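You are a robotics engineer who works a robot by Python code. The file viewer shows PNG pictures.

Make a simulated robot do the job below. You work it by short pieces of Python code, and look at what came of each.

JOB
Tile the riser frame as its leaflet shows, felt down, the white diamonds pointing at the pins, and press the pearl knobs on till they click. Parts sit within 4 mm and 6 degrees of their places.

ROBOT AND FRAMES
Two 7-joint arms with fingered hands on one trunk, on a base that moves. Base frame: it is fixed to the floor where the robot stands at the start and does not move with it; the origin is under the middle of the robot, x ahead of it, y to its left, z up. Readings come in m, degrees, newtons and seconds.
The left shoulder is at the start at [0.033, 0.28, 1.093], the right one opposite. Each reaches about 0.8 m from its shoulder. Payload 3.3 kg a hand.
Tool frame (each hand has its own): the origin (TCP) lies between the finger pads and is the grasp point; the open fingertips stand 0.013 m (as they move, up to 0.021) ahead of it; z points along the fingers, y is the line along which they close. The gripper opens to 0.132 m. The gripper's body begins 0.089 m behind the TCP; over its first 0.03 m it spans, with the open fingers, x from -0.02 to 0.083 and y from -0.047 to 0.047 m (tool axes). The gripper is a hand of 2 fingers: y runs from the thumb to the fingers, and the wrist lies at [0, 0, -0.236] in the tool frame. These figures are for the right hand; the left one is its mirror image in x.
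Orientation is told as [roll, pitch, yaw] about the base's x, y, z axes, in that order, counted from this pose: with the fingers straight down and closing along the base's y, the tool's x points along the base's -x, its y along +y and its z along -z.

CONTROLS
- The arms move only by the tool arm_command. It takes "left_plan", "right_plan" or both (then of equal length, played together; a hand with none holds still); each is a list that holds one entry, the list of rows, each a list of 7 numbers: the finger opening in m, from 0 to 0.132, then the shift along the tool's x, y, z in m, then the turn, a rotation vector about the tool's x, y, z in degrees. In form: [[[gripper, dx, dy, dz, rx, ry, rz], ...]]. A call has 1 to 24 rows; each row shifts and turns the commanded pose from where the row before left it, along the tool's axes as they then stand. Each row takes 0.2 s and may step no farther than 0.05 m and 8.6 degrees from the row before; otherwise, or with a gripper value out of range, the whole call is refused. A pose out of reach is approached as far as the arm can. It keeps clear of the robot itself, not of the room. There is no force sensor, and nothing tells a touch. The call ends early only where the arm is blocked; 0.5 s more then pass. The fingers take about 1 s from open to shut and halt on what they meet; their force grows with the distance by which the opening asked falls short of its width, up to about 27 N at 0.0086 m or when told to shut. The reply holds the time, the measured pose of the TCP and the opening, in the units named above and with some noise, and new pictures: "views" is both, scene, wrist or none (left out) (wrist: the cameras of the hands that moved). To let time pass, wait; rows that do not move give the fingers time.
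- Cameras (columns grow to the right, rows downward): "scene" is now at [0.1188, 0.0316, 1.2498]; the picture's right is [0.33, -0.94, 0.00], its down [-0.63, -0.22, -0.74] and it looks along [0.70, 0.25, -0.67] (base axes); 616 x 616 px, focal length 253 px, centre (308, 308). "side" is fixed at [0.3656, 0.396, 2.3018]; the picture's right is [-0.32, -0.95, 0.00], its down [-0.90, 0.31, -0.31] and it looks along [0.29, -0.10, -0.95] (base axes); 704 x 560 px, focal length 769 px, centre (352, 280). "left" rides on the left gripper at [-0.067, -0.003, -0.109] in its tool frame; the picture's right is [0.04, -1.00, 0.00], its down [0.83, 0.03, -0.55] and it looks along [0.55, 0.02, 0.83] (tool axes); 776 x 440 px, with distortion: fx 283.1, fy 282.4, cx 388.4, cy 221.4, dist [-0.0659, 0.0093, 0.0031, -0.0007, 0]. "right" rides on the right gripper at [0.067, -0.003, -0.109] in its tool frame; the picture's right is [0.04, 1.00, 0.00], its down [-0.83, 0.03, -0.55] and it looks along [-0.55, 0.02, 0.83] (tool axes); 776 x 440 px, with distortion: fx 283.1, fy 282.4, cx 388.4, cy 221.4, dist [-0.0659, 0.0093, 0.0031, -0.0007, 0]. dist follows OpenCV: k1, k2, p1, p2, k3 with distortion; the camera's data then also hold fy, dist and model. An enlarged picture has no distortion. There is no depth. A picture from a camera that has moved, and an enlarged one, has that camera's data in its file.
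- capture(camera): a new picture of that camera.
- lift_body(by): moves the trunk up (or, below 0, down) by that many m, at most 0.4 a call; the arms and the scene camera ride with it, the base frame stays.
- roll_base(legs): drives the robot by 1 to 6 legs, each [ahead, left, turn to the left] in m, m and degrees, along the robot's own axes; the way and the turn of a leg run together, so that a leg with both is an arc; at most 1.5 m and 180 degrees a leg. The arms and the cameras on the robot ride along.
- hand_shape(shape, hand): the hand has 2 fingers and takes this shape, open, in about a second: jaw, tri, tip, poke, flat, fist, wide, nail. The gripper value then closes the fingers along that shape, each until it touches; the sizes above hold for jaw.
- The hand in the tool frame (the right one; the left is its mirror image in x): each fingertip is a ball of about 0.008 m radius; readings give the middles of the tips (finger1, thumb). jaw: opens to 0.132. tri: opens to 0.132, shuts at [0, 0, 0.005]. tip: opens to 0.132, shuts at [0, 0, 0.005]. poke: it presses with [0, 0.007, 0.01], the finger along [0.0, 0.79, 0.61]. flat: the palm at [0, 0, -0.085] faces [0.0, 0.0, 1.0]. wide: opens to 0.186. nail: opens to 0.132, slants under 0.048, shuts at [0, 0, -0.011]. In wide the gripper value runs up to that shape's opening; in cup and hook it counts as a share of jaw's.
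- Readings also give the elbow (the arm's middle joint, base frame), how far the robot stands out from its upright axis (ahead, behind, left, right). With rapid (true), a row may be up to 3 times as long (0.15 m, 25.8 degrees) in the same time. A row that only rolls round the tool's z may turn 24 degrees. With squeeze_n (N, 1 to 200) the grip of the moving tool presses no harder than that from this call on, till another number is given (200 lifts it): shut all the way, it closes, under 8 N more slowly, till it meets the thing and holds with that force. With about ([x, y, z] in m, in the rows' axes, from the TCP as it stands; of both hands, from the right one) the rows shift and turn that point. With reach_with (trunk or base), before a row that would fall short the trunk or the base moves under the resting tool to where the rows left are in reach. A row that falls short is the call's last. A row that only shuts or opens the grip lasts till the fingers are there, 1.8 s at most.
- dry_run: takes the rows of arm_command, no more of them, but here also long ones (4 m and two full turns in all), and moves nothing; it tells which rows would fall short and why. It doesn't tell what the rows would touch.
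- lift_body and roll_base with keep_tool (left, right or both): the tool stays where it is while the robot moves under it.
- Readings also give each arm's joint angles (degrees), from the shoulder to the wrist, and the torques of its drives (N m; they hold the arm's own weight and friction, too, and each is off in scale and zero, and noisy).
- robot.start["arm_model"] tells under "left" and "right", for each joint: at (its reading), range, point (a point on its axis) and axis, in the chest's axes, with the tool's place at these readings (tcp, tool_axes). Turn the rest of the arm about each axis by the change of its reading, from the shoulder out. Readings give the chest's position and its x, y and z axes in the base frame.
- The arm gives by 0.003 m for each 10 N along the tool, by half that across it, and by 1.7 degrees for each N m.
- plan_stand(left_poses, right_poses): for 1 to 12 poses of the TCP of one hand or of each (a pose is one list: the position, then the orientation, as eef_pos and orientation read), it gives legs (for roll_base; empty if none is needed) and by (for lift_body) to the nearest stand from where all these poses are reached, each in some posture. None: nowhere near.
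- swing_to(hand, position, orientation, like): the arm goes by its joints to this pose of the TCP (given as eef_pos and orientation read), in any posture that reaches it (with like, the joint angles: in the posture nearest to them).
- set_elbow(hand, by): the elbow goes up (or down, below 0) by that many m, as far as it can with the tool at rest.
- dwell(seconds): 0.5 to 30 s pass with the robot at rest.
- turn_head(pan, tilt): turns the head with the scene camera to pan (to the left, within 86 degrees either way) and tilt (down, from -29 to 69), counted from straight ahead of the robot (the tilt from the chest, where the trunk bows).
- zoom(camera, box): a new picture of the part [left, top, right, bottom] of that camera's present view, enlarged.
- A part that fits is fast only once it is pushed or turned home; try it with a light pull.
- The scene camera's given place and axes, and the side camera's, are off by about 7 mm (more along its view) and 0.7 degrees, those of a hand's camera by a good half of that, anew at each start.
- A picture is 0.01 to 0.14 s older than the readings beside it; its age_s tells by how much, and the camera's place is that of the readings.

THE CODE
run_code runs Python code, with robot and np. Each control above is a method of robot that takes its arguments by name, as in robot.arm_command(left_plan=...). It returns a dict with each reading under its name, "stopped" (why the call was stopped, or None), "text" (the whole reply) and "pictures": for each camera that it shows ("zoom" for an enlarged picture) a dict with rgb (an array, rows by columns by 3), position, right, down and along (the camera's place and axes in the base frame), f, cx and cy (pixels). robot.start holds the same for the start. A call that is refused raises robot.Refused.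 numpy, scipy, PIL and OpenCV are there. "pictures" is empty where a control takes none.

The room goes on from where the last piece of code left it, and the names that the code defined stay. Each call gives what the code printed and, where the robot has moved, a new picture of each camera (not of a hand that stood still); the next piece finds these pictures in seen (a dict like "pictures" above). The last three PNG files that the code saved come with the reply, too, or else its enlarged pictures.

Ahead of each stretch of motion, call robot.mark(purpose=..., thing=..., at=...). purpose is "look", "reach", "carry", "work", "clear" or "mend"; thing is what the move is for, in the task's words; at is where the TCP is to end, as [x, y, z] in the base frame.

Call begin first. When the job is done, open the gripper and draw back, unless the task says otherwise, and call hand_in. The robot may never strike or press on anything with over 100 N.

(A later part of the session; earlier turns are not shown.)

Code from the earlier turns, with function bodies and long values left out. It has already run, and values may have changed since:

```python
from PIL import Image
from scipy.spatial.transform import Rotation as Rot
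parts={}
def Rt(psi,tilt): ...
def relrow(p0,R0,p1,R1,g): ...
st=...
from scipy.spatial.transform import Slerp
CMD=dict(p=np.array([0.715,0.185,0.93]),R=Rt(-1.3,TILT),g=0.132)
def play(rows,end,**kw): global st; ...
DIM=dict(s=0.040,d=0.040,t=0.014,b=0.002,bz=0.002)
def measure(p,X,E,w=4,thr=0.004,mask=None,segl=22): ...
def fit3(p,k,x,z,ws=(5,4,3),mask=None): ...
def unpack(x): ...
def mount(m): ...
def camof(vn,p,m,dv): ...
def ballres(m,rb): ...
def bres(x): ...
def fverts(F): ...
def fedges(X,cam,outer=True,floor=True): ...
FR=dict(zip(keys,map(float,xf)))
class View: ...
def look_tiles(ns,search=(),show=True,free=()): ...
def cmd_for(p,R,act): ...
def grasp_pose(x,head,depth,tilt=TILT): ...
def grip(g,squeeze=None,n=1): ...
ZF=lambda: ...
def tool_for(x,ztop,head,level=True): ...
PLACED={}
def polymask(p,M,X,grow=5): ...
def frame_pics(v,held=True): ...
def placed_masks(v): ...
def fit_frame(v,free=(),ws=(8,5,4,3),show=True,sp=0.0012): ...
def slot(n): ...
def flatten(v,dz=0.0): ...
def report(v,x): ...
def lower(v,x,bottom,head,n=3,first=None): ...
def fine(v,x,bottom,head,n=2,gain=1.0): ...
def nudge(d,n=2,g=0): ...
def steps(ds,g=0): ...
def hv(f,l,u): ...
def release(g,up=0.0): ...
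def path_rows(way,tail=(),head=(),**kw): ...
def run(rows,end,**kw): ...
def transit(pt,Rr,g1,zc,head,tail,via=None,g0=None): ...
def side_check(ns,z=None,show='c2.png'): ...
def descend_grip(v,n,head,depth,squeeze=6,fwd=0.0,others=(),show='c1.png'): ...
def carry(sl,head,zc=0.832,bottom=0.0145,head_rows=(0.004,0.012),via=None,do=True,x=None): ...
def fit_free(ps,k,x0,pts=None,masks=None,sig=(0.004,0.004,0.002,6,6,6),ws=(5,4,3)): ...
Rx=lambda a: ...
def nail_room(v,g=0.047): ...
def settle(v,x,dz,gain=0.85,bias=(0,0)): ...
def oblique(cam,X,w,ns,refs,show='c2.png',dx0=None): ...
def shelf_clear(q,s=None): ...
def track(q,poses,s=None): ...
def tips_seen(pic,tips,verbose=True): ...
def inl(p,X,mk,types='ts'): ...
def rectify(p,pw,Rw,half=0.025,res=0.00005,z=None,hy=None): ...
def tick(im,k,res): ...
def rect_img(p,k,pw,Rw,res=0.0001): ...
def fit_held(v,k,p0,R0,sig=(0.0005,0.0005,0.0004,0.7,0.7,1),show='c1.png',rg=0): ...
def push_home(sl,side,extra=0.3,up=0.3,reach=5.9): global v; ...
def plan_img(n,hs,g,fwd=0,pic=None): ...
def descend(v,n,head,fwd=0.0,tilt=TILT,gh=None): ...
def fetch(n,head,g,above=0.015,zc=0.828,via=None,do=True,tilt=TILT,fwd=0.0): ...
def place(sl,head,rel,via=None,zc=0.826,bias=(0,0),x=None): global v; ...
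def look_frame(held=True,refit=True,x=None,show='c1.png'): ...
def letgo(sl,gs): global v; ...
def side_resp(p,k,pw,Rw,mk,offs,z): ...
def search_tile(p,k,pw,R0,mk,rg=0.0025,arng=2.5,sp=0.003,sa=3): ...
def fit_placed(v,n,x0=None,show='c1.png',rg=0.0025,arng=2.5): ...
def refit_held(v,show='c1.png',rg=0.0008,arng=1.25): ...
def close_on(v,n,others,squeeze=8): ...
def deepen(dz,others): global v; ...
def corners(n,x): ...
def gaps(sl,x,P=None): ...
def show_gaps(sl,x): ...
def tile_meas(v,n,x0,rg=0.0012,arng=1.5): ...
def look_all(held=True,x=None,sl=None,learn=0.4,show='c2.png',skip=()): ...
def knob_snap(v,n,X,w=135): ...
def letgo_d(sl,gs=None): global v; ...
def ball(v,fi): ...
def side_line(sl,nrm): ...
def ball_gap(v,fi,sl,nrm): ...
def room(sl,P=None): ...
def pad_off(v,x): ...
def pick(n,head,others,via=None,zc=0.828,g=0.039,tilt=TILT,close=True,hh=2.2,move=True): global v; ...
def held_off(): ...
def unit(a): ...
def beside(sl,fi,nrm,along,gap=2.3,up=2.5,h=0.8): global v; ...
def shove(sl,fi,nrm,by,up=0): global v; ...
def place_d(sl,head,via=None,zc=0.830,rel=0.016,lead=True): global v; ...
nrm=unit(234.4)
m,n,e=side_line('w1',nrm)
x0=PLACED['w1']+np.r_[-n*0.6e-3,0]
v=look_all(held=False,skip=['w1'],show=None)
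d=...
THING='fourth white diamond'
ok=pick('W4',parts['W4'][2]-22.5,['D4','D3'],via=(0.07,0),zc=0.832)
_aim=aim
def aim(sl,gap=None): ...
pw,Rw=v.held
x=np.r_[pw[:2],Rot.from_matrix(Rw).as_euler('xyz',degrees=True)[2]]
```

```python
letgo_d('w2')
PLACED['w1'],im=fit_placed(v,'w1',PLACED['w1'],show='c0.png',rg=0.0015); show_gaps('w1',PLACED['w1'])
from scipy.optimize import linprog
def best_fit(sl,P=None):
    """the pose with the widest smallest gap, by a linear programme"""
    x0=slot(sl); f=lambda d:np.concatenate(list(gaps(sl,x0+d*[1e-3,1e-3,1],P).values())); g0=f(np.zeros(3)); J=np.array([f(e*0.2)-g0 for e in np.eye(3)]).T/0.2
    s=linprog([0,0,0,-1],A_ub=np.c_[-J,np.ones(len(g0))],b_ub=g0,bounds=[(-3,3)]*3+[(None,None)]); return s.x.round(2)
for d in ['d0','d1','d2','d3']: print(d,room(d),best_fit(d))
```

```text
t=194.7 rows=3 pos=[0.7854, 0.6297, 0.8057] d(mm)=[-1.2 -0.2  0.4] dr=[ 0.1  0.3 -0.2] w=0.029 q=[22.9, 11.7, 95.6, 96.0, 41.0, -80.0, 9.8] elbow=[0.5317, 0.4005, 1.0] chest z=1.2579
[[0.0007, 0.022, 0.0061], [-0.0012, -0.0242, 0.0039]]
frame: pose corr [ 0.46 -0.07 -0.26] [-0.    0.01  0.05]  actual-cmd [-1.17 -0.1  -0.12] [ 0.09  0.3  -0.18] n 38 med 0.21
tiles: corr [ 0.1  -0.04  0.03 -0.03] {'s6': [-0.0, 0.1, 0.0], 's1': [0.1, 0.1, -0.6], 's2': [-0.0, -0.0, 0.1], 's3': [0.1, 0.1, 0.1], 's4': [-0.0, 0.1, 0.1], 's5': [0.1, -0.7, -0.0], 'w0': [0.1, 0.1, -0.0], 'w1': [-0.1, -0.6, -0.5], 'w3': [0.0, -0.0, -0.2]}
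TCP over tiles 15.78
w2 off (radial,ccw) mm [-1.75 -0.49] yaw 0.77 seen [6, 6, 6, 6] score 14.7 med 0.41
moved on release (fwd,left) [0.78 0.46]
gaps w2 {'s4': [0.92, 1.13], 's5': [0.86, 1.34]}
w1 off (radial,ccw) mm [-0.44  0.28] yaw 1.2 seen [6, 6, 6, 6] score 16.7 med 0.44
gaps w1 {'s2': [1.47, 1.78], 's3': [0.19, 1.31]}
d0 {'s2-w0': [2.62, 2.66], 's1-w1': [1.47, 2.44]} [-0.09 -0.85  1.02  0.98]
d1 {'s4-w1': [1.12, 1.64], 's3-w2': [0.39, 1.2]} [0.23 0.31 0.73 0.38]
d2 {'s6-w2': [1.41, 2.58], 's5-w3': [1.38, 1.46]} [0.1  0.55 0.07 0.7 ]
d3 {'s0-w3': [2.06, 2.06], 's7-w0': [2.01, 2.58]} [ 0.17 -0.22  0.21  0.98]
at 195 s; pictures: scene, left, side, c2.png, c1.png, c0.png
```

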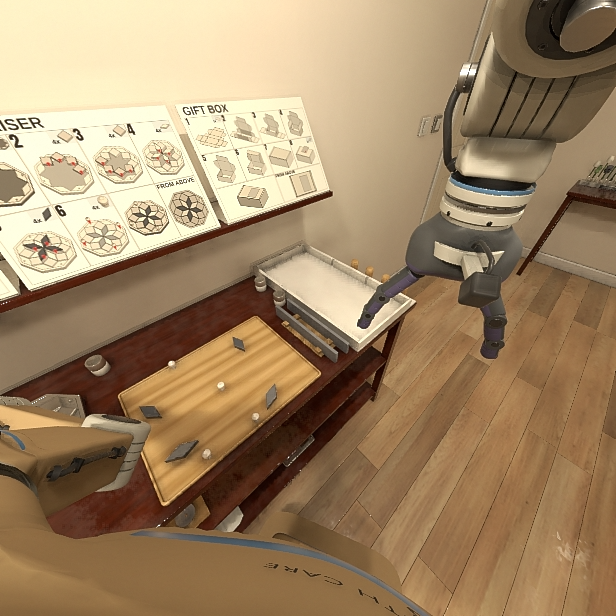

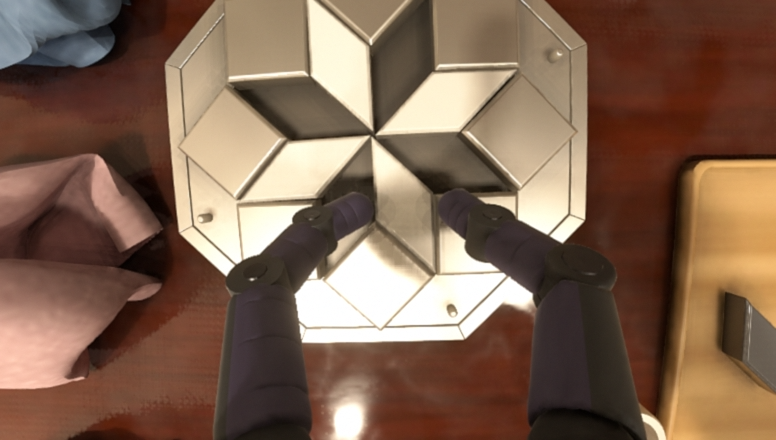

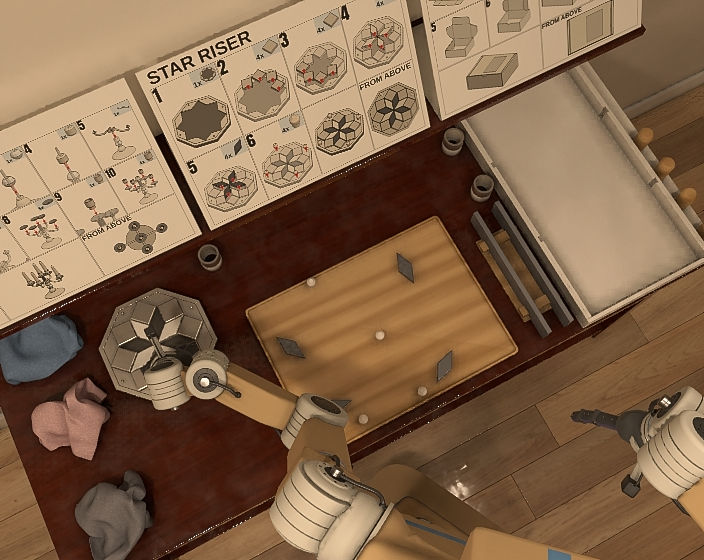

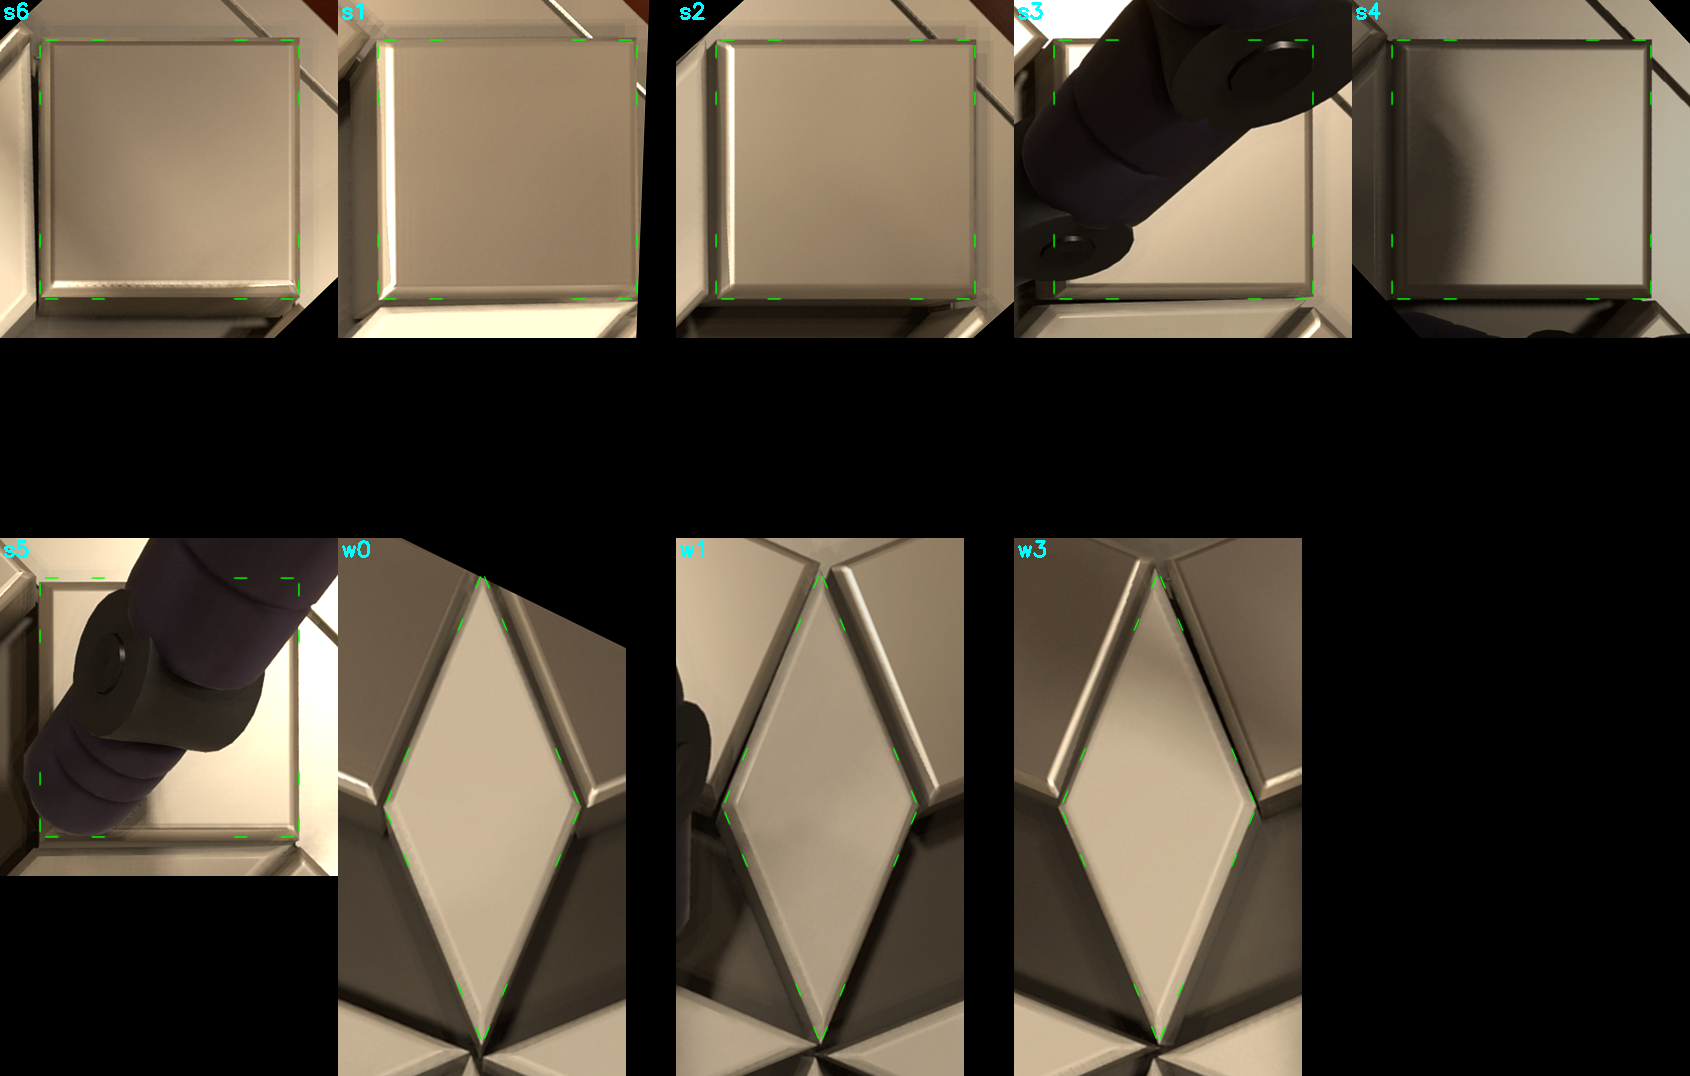

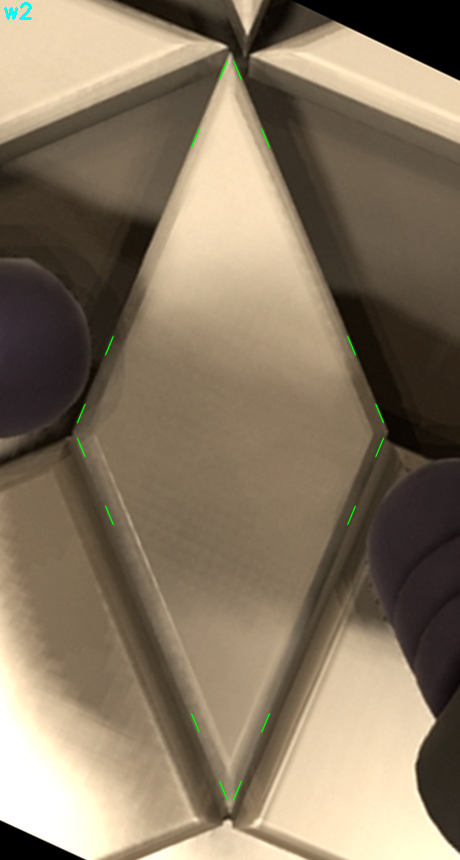

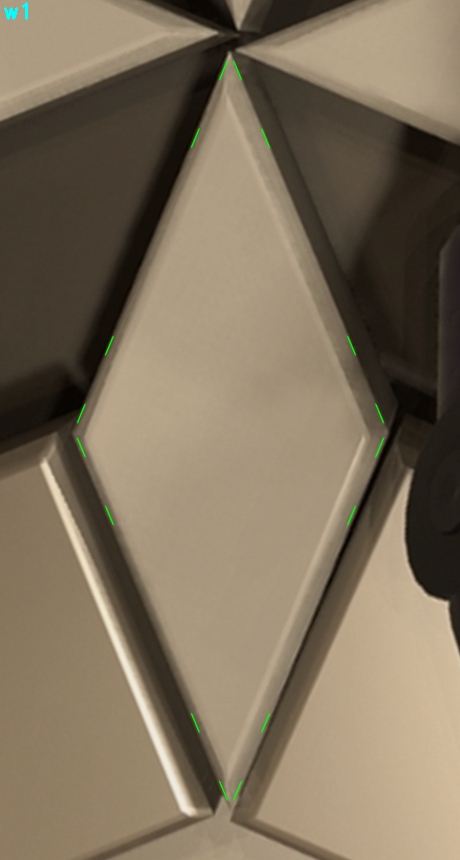

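```python
C=np.array([FR['x'],FR['y']]); x=PLACED['w2']; ax=unit(x[2]); ax*=np.sign(ax@(x[:2]-C))
mid=np.r_[x[:2]-ax*0.0125,ZF()+DIM['t']-0.0002]; R=Rt(31.9,28); pt=mid-R@np.array([0,-0.0004,0.0049]); g=CMD['g']; print(pt,g)
off=v.p-CMD['p']; pc=pt-off; top=pc.copy(); top[2]=CMD['p'][2]+0.001
sl_=Slerp([0,1],Rot.from_matrix([CMD['R'],R])); rows=[]; p0,R0=CMD['p'],CMD['R']
for f,dz in ((0.15,0.0025),(0.48,0.003),(0.8,0.0015),(1,-0.002)):
    q=CMD['p']+f*(top-CMD['p']); q[2]=CMD['p'][2]+dz; Rr=sl_(f).as_matrix(); rows.append(relrow(p0,R0,q,Rr,g)); p0,R0=q,Rr
for f in (0.7,1):
    q=np.r_[pc[:2],(CMD['p'][2]-0.002)*(1-f)+pc[2]*f]; rows.append(relrow(p0,R0,q,R,g)); p0=q
robot.mark(purpose='work',thing=THING,at=list(map(float,pt+np.r_[ax*0.002,0])))
run(rows,(pc,R,g))
v=look_all(held=False,show=None); ball_gap(v,0,'w2',unit(99.4)); ball_gap(v,1,'w2',unit(-35.6)); show_gaps('w2',PLACED['w2']); print(st['left_fingertips'])
Image.fromarray(v.zoom('all',np.r_[PLACED['w2'][:2],ZF()+0.013],300)['rgb']).save('c1.png')
```

```text
[0.7971 0.6356 0.7935] 0.0306
t=196.1 rows=6 pos=[0.799, 0.6359, 0.792] d(mm)=[ 0.8  0.1 -1.6] dr=[ 0.   0.1 -0.1] w=0.03 q=[26.0, 11.4, 89.7, 90.5, 49.7, -63.7, 27.0] elbow=[0.5412, 0.3834, 1.0034] chest z=1.2577
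frame: pose corr [-0.4  -0.83 -0.68] [-0.01  0.01  0.03]  actual-cmd [-0.01 -0.13 -1.47] [-0.08  0.12 -0.06] n 24 med 0.15
tiles: corr [ 0.18  0.08 -0.13  0.03] {'s6': [-0.3, 0.1, 0.2], 's7': [0.1, -0.1, 0.3], 's2': [-0.1, -0.1, 0.1], 's3': [-0.2, -0.0, 0.2], 's4': [-0.4, 0.4, -0.7], 's5': [0.1, -0.0, 0.4], 'w0': [0.0, -0.0, 0.2], 'w1': [-0.1, -0.0, 0.0], 'w3': [0.1, -0.1, 0.3], 'w2': [0.1, 0.1, -0.2]}
TCP over tiles 2.61
ball over top -1.72 gap to side 4.11 along side 10.3
ball over top -1.72 gap to side 4.05 along side -11.3
gaps w2 {'s4': [0.96, 1.2], 's5': [0.96, 1.35]}
[[0.0002, 0.0219, 0.0064], [-0.0012, -0.0242, 0.0039]]
at 196 s; pictures: scene, left, side, c1.png
```

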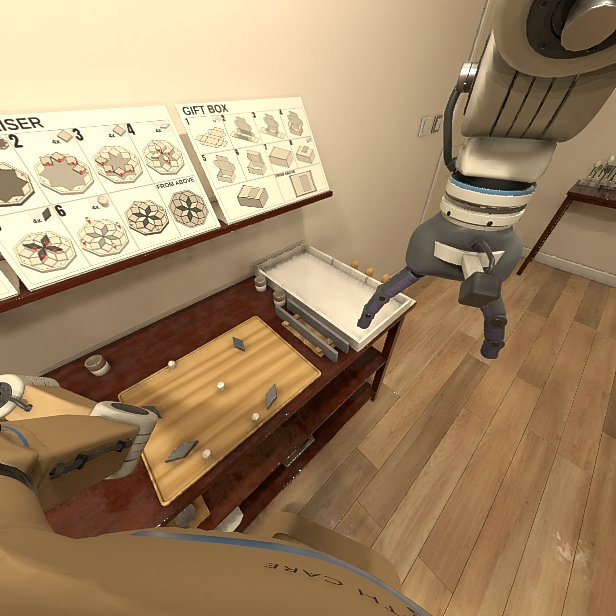

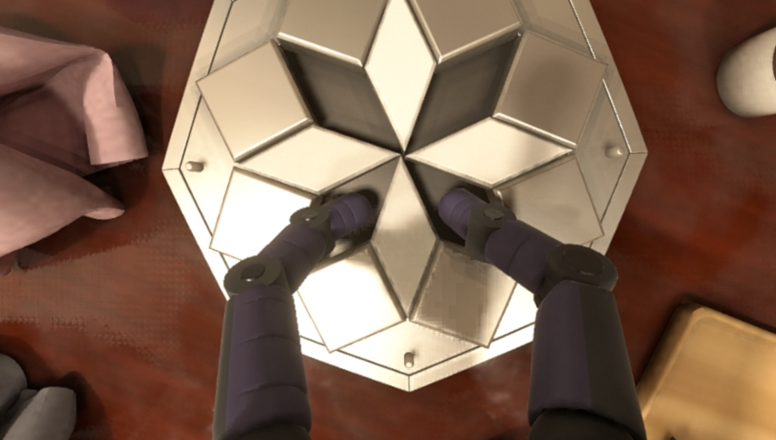

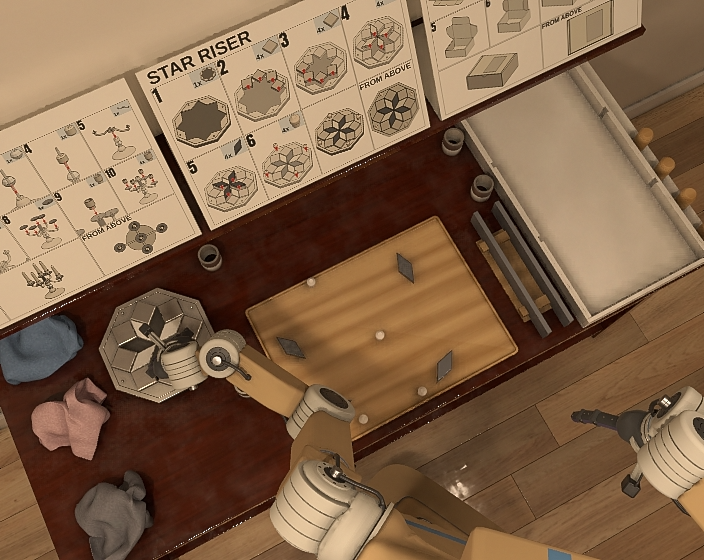

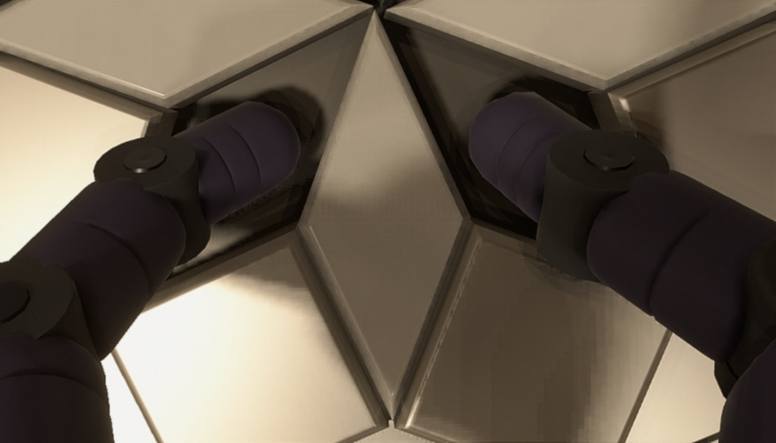

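```python
p=CMD['p']+hv(0,0.3,0.9)*1e-3
play([[0.0255,*map(float,CMD['R'].T@(p-CMD['p'])),0,0,0],[0,0,0,0,0,0,0]],(p,CMD['R'],0),squeeze_n=2)
print(st['left_fingertips'])
v=look_all(held=False,skip=['w2'],show=None); PLACED['w2'],_=fit_placed(v,'w2',PLACED['w2']+np.r_[ax*0.0008,0],rg=0.002); show_gaps('w2',PLACED['w2'])
for d in ['d0','d1','d2','d3']: print(d,room(d),best_fit(d))
```

```text
t=197.7 rows=2 pos=[0.7998, 0.6355, 0.7934] d(mm)=[ 1.8 -0.5 -1.1] dr=[ 0.   0.1 -0.1] w=0.016 q=[25.9, 11.4, 89.4, 90.7, 50.1, -63.9, 26.8] elbow=[0.5385, 0.3854, 1.0041] chest z=1.2577
[[0.0001, 0.0155, 0.0061], [-0.0005, -0.0178, 0.0051]]
frame: pose corr [-0.73 -0.64 -0.15] [-0.01  0.01 -0.02]  actual-cmd [ 0.58 -0.41 -1.04] [-0.05  0.1  -0.1 ] n 26 med 0.24
tiles: corr [ 0.15  0.01 -0.21  0.  ] {'s6': [-0.3, 0.2, 0.3], 's7': [0.1, -0.0, 0.2], 's2': [0.1, 0.1, 0.2], 's3': [-0.1, -0.1, 0.2], 's4': [-0.4, 0.3, 0.2], 's5': [0.1, -0.1, 0.0], 'w0': [-0.0, -0.0, 0.1], 'w1': [-0.0, -0.0, 0.0], 'w3': [0.1, -0.0, 0.1]}
TCP over tiles 3.86
w2 off (radial,ccw) mm [-1.45  0.3 ] yaw -0.07 seen [6, 2, 2, 6] score 12.6 med 0.15
gaps w2 {'s4': [1.7, 1.37], 's5': [0.57, 0.4]}
d0 {'s2-w0': [2.63, 2.69], 's1-w1': [1.49, 2.47]} [-0.1  -0.91  1.04  1.  ]
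d1 {'s4-w1': [1.05, 1.63], 's3-w2': [1.75, 1.91]} [ 0.96 -0.34  0.4   0.43]
d2 {'s6-w2': [0.85, 1.35], 's5-w3': [1.34, 1.46]} [ 0.18  0.12 -0.21  0.48]
d3 {'s0-w3': [2.05, 2.14], 's7-w0': [2.03, 2.58]} [ 0.24 -0.26  0.21  0.97]
at 198 s; pictures: scene, left, side, c1.png
```

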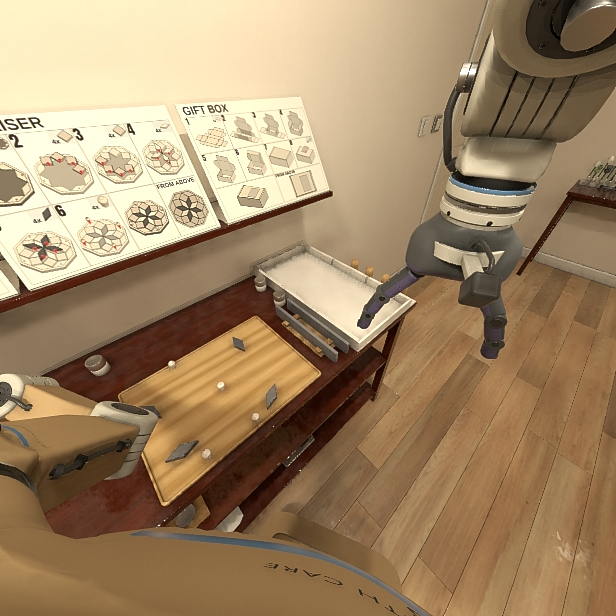

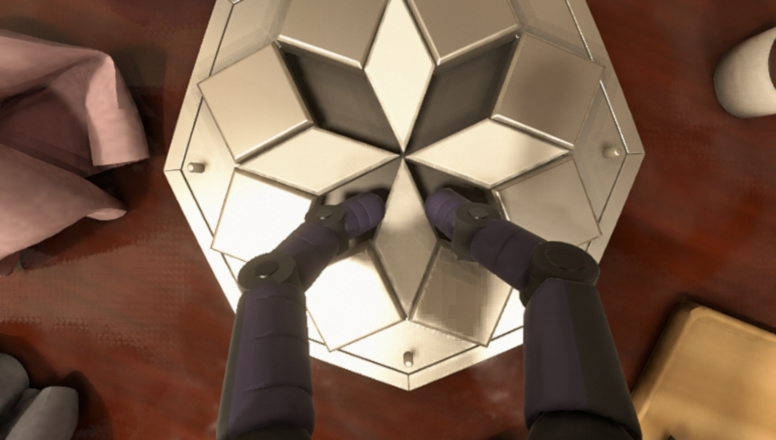

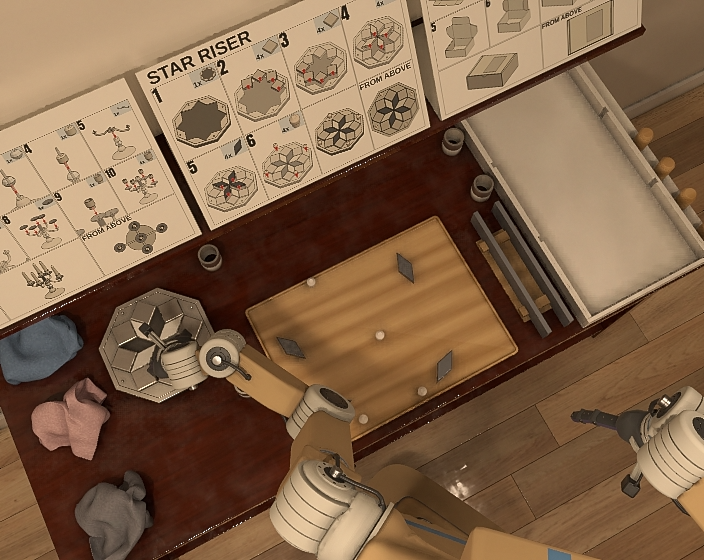

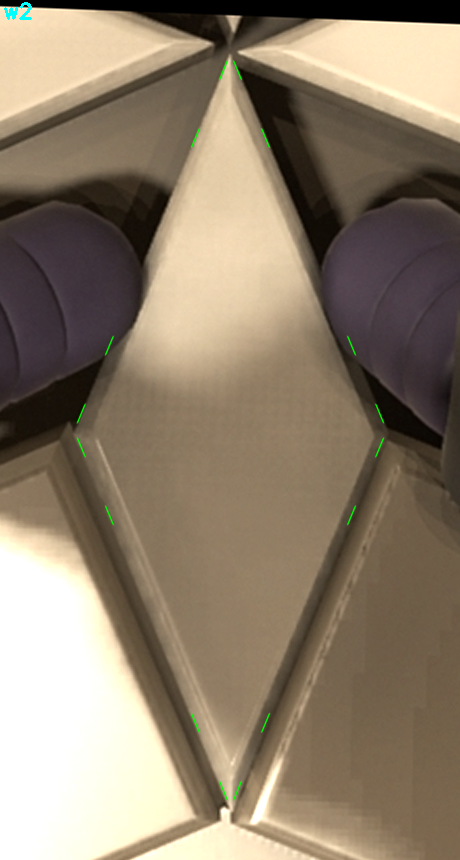

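```python
steps([hv(-1.1,0.35,0),hv(-0.6,0.2,0)],g=0)
v=look_all(held=False,skip=['w2'],show='c2.png'); PLACED['w2'],_=fit_placed(v,'w2',PLACED['w2']+np.r_[hv(-1.2,0.4,0)[:2]*1e-3,0],rg=0.002); show_gaps('w2',PLACED['w2'])
for d in ['d0','d1','d2','d3']: print(d,room(d),best_fit(d))
```

```text
t=198.4 rows=2 pos=[0.7975, 0.6364, 0.7933] d(mm)=[ 1.2  0.8 -1.2] dr=[-0.  -0.1 -0.1] w=0.0164 q=[25.8, 11.3, 89.4, 91.1, 50.2, -64.1, 26.7] elbow=[0.5391, 0.3861, 1.0052] chest z=1.2577
frame: pose corr [-0.57 -0.37 -0.01] [-0.01  0.01  0.01]  actual-cmd [ 0.84  0.21 -0.65] [-0.07  0.01 -0.12] n 27 med 0.19
tiles: corr [ 0.26  0.02 -0.24  0.01] {'s6': [-0.3, 0.1, 0.1], 's7': [0.1, -0.0, 0.2], 's2': [0.1, 0.0, 0.1], 's3': [-0.1, -0.1, 0.2], 's4': [-0.3, 0.3, 0.0], 's5': [0.1, -0.2, -0.2], 'w0': [-0.0, 0.0, 0.0], 'w1': [-0.0, -0.0, 0.0], 'w3': [0.0, -0.0, 0.1]}
TCP over tiles 4.23
w2 off (radial,ccw) mm [-0.3 -0.6] yaw 0.2 seen [6, 2, 2, 6] score 12.8 med 0.24
gaps w2 {'s4': [0.44, 0.29], 's5': [0.81, 0.85]}
d0 {'s2-w0': [2.62, 2.67], 's1-w1': [1.5, 2.49]} [-0.11 -0.91  1.04  1.  ]
d1 {'s4-w1': [1.04, 1.62], 's3-w2': [1.21, 1.54]} [ 0.55 -0.05  0.4   0.42]
d2 {'s6-w2': [2.05, 2.73], 's5-w3': [1.31, 1.47]} [0.09 1.11 0.37 0.74]
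d3 {'s0-w3': [2.05, 2.16], 's7-w0': [2.06, 2.59]} [ 0.23 -0.25  0.21  0.97]
at 198 s; pictures: scene, side, c2.png, c1.png
```

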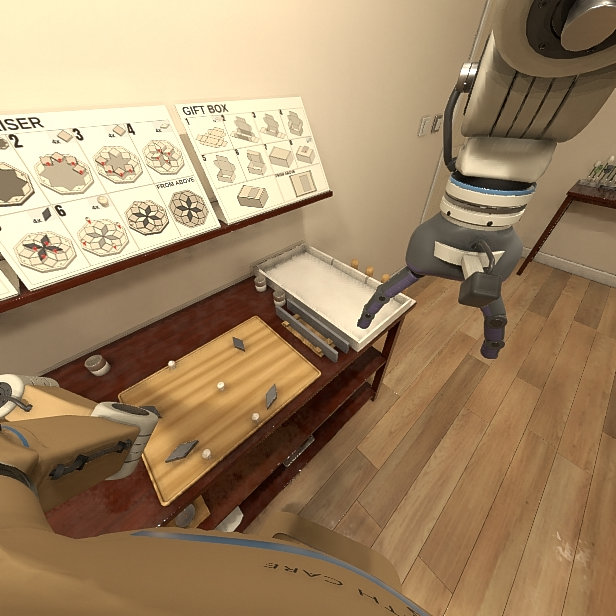

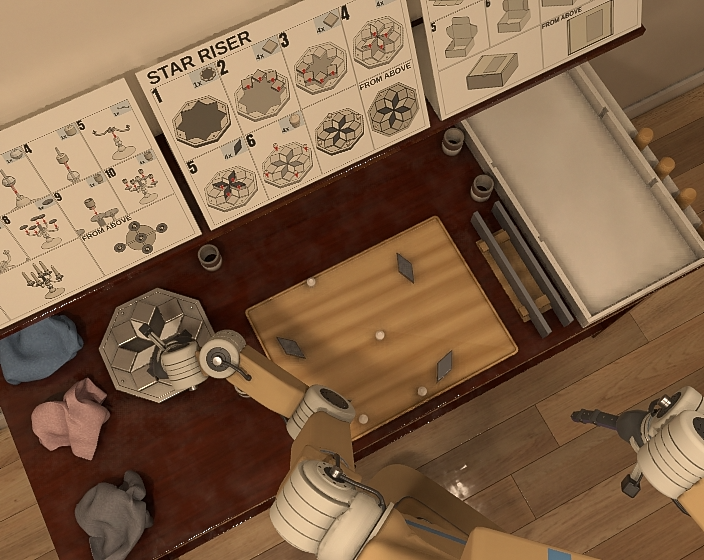

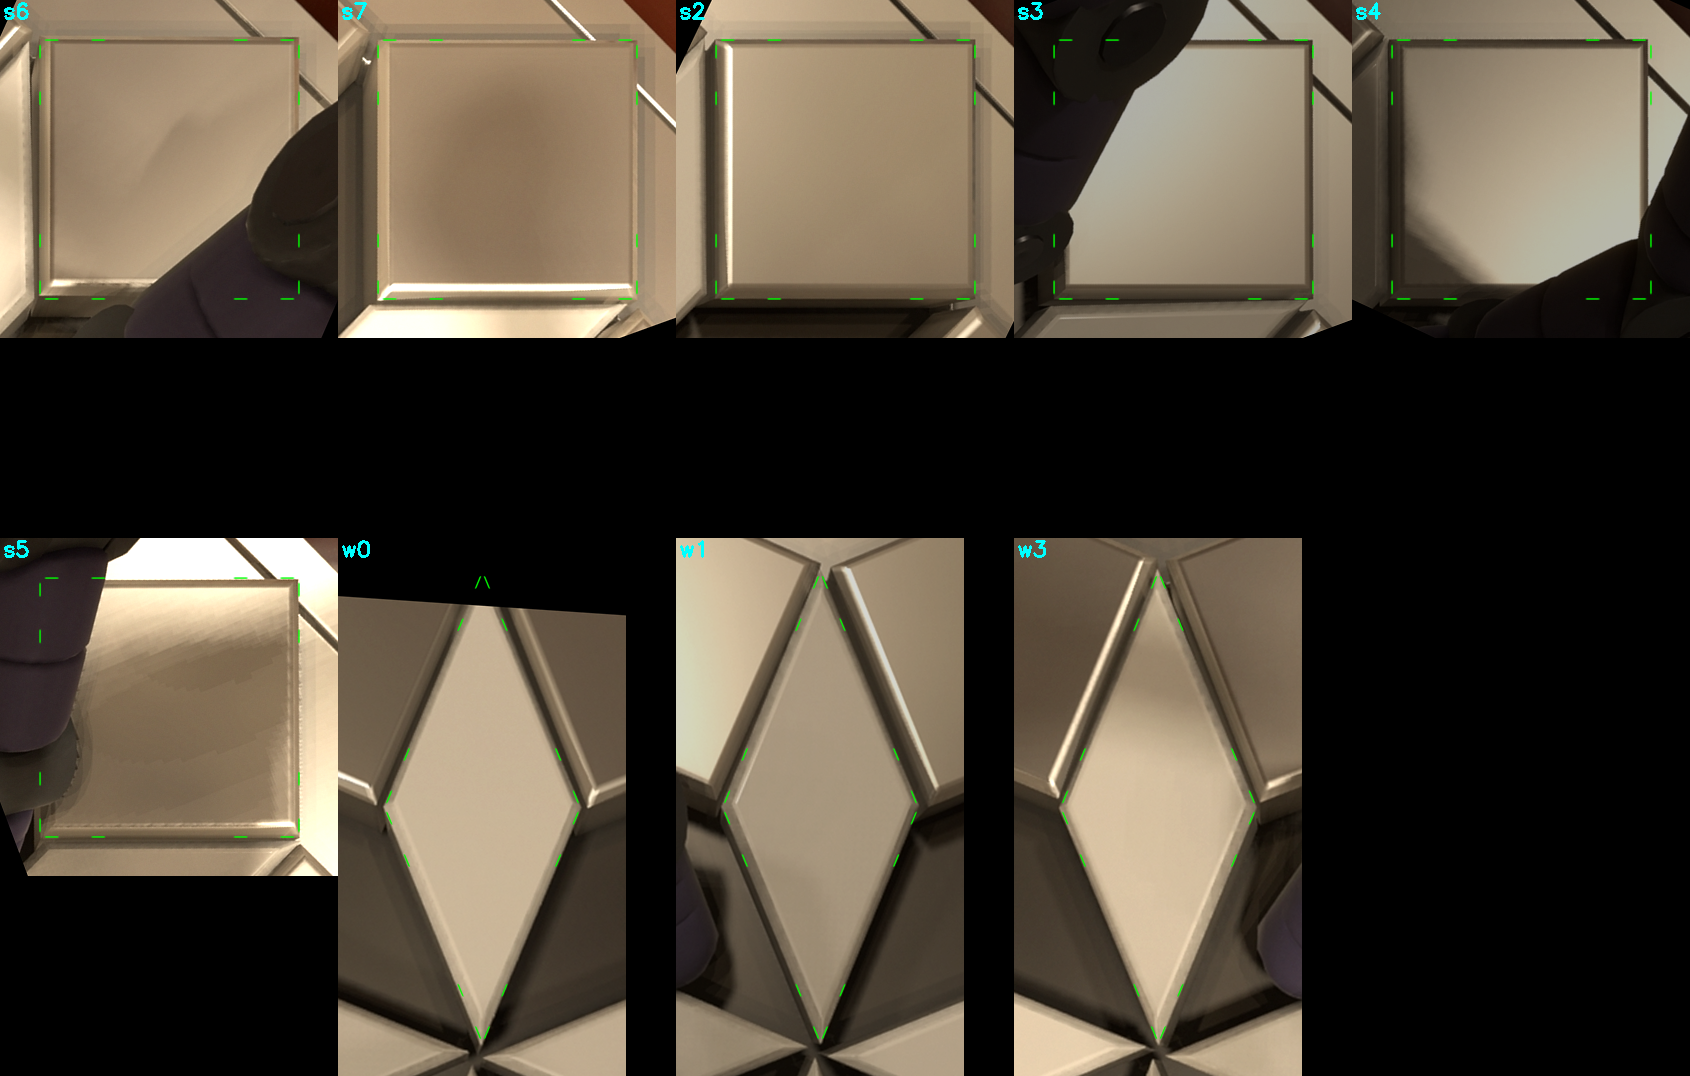

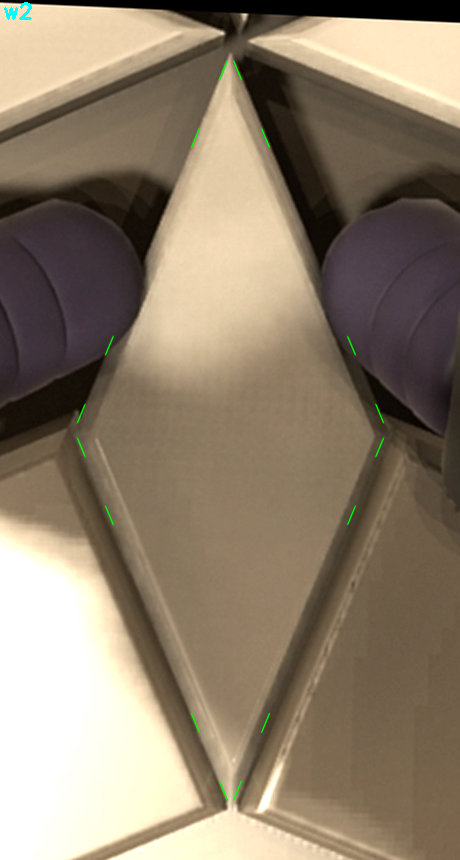

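```python
robot.mark(purpose='clear',thing=THING,at=list(map(float,CMD['p']+[0,0,0.02])))
grip(0.026,8)
v=look_all(held=False,skip=['w2'],show=None); PLACED['w2'],_=fit_placed(v,'w2',PLACED['w2'],rg=0.0012); show_gaps('w2',PLACED['w2'])
for d in ['d0','d1','d2','d3']: print(d,room(d),best_fit(d))
for n,h in [('D3',parts['D3'][2]+22.5),('D4',parts['D4'][2]+22.5),('D2',parts['D2'][2]-22.5),('D2',parts['D2'][2]+22.5),('D1',parts['D1'][2]-22.5)]:
    for tl in (28,20,12,5): print(n,round(h),tl,fetch(n,h,0.039,zc=0.832,via=(0.08,0),tilt=tl,do=False))
print(side_check(['D1','D2','D3','D4']))
```

```text
t=199.5 rows=1 pos=[0.7975, 0.6364, 0.7933] d(mm)=[ 1.2  0.8 -1.2] dr=[0. 0. 0.] w=0.0248 q=[25.7, 11.3, 89.4, 91.0, 50.3, -64.1, 26.7] elbow=[0.5391, 0.3861, 1.0052] chest z=1.2577
frame: pose corr [-0.53 -0.45 -0.01] [-0.01  0.01 -0.02]  actual-cmd [ 0.86  0.13 -0.65] [-0.06  0.08 -0.08] n 27 med 0.22
tiles: corr [ 0.19  0.02 -0.21 -0.01] {'s6': [-0.2, 0.1, 0.1], 's7': [0.0, -0.0, 0.2], 's2': [0.0, 0.0, 0.1], 's3': [-0.1, -0.0, 0.1], 's4': [-0.2, 0.2, -0.1], 's5': [0.1, -0.1, 0.1], 'w0': [0.0, 0.0, 0.2], 'w1': [-0.0, -0.0, 0.0], 'w3': [0.0, -0.0, 0.0]}
TCP over tiles 4.25
w2 off (radial,ccw) mm [-0.25 -0.55] yaw 0.03 seen [6, 6, 6, 6] score 16.2 med 0.24
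gaps w2 {'s4': [0.52, 0.26], 's5': [0.87, 0.78]}
d0 {'s2-w0': [2.63, 2.68], 's1-w1': [1.51, 2.5]} [-0.11 -0.94  1.06  1.01]
d1 {'s4-w1': [1.02, 1.62], 's3-w2': [1.38, 1.57]} [ 0.61 -0.1   0.38  0.41]
d2 {'s6-w2': [2.01, 2.55], 's5-w3': [1.31, 1.47]} [0.09 1.16 0.37 0.75]
d3 {'s0-w3': [2.05, 2.16], 's7-w0': [2.05, 2.59]} [ 0.27 -0.27  0.21  0.97]
D3 -64 28 ('every row is in reach', 20)
D3 -64 20 ('every row is in reach', 20)
D3 -64 12 ('every row is in reach', 20)
D3 -64 5 ('every row is in reach', 20)
D4 -22 28 ('every row is in reach', 20)
D4 -22 20 ('every row is in reach', 20)
D4 -22 12 ('every row is in reach', 20)
D4 -22 5 ("left hand would fall short: row 14, 15, 16, 17 (row 14: the arm would meet the robot's body; short by 0.02 m and 2.0 degrees; another posture of the arm reaches the last pose; with reach_with the robot looks for a place from which the rows are in reach)", 20)
D2 13 28 ('every row is in reach', 14)
D2 13 20 ('every row is in reach', 14)
D2 13 12 ('every row is in reach', 14)
D2 13 5 ('every row is in reach', 14)
D2 58 28 ('every row is in reach', 14)
D2 58 20 ('every row is in reach', 14)
D2 58 12 ('every row is in reach', 14)
D2 58 5 ('every row is in reach', 14)
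D1 -13 28 ('every row is in reach', 19)
D1 -13 20 ('every row is in reach', 19)
D1 -13 12 ('every row is in reach', 19)
D1 -13 5 ('every row is in reach', 19)
side: D1 [0.8185 0.1192 9.4743] [-0.   -0.18  0.14] n 44 med 0.49
side: D2 [ 0.7306  0.3981 36.0669] [ 0.14 -0.05  0.39] n 46 med 0.37
side: D3 [  0.5907   0.3512 -91.2462] [ 3.01 -0.67 -4.57] n 41 med 0.47
side: D4 [  0.596    0.1147 -44.3355] [ 0.06 -0.33 -0.13] n 46 med 0.45
{'D1': array([0.8185, 0.1192, 9.4743]), 'D2': array([ 0.7306,  0.3981, 36.0669]), 'D3': array([  0.5907,   0.3512, -91.2462]), 'D4': array([  0.596 ,   0.1147, -44.3355])}
at 200 s; pictures: scene, left, side, c1.png, c2.png
```

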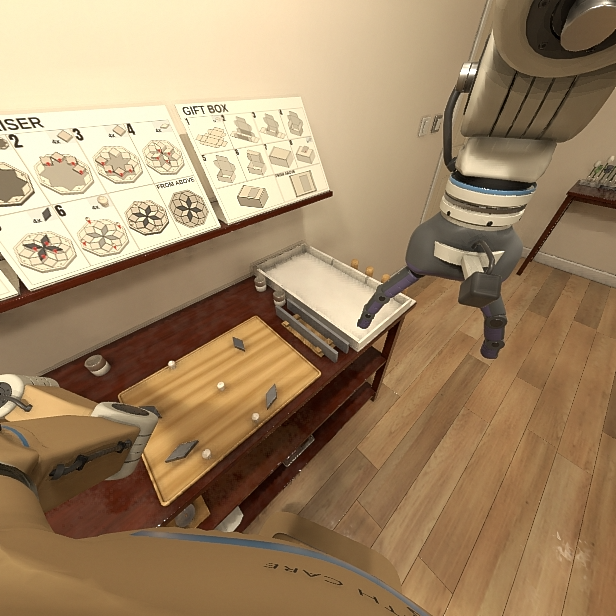

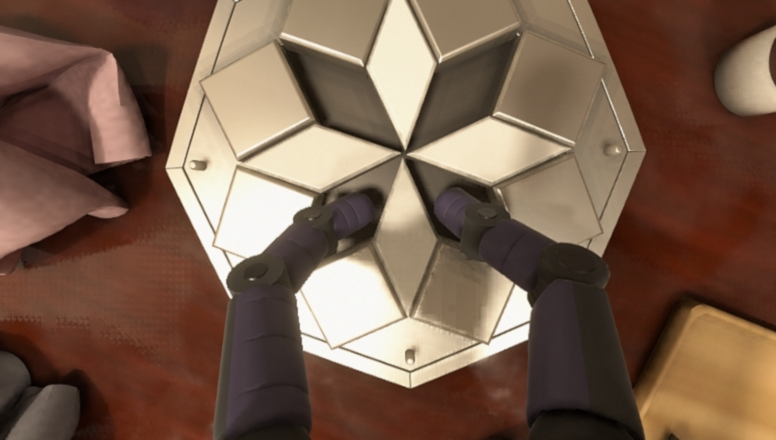

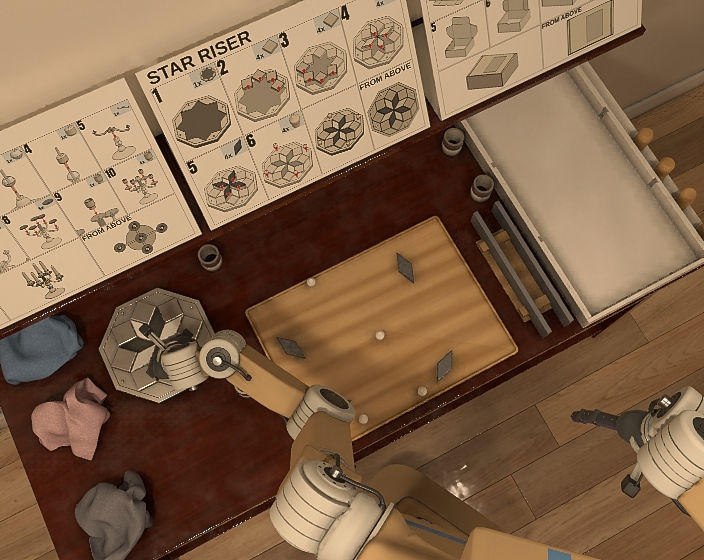

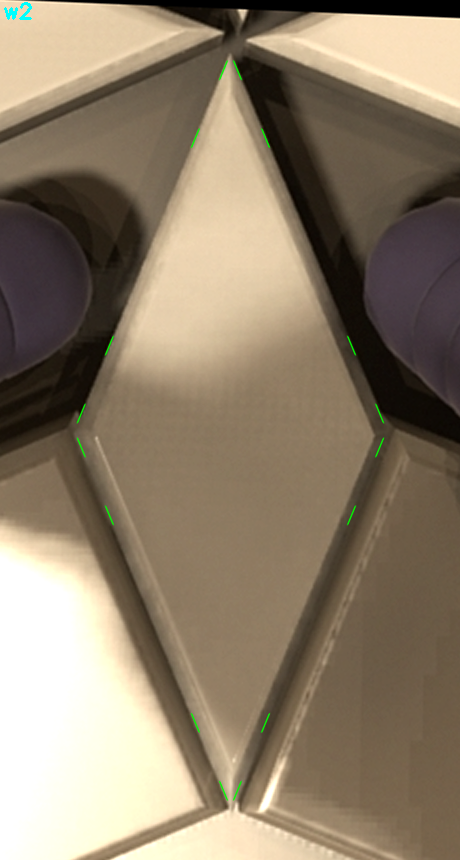

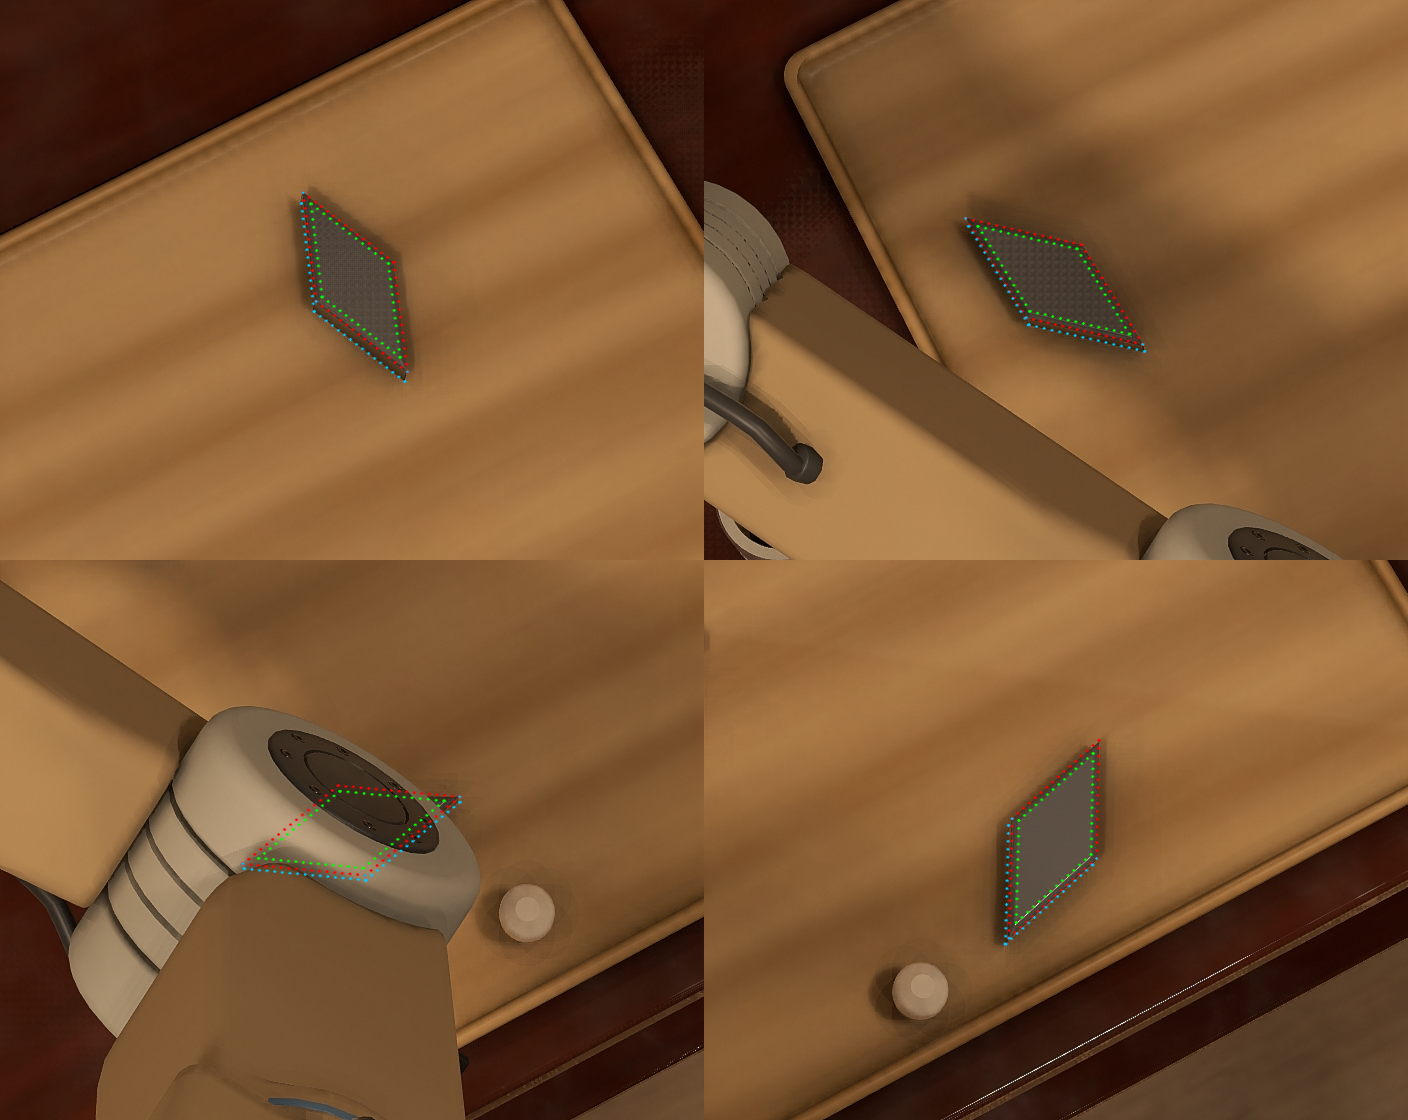

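```python
THING='first dark diamond'
ok=pick('D3',parts['D3'][2]+22.5,['D2'],via=(0.08,0),zc=0.832,hh=2.4)
print(ok)
```

```text
t=205.1 rows=19 pos=[0.5859, 0.3533, 0.7961] d(mm)=[-1.4  0.1  0.2] dr=[ 0.1 -0.   0. ] w=0.0369 q=[56.4, -17.1, 144.5, 130.0, -34.8, -103.1, -26.7] elbow=[0.476, 0.2103, 1.0835] chest z=1.2577
pose corr [ 0.71  0.87 -0.7 ] [-0.01 -0.01 -0.  ]  actual-cmd [-0.83  1.19 -0.2 ] [ 0.09 -0.08  0.08]
  D3 [  0.5883   0.3523 -86.6222] vs map [0.56 0.47 0.06] n 56 med 0.46
  D2 [ 0.7304  0.398  36.0647] vs map [-0.12 -0.14  0.39] n 64 med 0.59
t=206.2 rows=3 pos=[0.5875, 0.3537, 0.7821] d(mm)=[-0.7  0.6  0.5] dr=[ 0.1 -0.   0. ] w=0.0369 q=[54.5, -17.3, 144.1, 126.6, -35.1, -100.9, -25.8] elbow=[0.4721, 0.2161, 1.0714] chest z=1.2577
pose corr [ 0.26  1.25 -1.34] [-0.01 -0.02  0.01]  actual-cmd [-0.14  1.95 -1.25] [ 0.12 -0.09  0.03]
  D3 [  0.5891   0.3523 -86.5341] vs map [ 0.84 -0.08  0.09] n 56 med 0.44
  D2 [ 0.7304  0.398  35.9294] vs map [-0.06 -0.15  0.26] n 62 med 0.52
tile from pads fwd,left 0.82 -0.23 TCP over top 1.54
t=206.6 rows=2 pos=[0.5875, 0.3532, 0.7825] d(mm)=[-0.8  0.8  0.2] dr=[ 0.1 -0.   0. ] w=0.0369 q=[54.6, -17.4, 144.1, 126.7, -35.1, -100.8, -25.7] elbow=[0.4704, 0.2148, 1.0722] chest z=1.2577
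pose corr [ 0.02  1.2  -1.27] [-0.   -0.03  0.02]  actual-cmd [-0.55  2.03 -1.42] [ 0.14 -0.1   0.06]
  D3 [  0.5889   0.3521 -86.5248] vs map [ 0.63 -0.23  0.1 ] n 56 med 0.46
  D2 [ 0.7305  0.398  35.7387] vs map [-0.01 -0.15  0.06] n 60 med 0.54
tile from pads fwd,left 0.5 -0.04 TCP over top 2.01
t=207.9 rows=1 pos=[0.5889, 0.3536, 0.7807] d(mm)=[ 0.6  1.2 -1.6] dr=[ 0.1 -0.   0. ] w=0.0235 q=[54.5, -17.4, 144.1, 126.7, -35.1, -100.8, -25.7] elbow=[0.4704, 0.2148, 1.0722] chest z=1.2577
[[-0.0004, 0.0198, 0.0047], [-0.001, -0.0201, 0.0055]]
pose corr [ 0.02  1.25 -0.22] [-0.01 -0.    0.01]  actual-cmd [-0.3   2.2  -1.59] [ 0.07 -0.07  0.04]
  D2 [ 0.7305  0.398  35.9363] vs map [-0.01 -0.15  0.26] n 62 med 0.53
held: moved [0.47 0.71] -0.12 dz 0.14 in tool [-1.1   0.4   2.68] score 12.3 med 0.22
TCP over top 1.85
held tile top from pads (fwd,left,up) [0.1  0.39 2.57] tips [-0.7 -0.1  5.1]
True
at 208 s; pictures: scene, left, side, c0.png, c1.png
```

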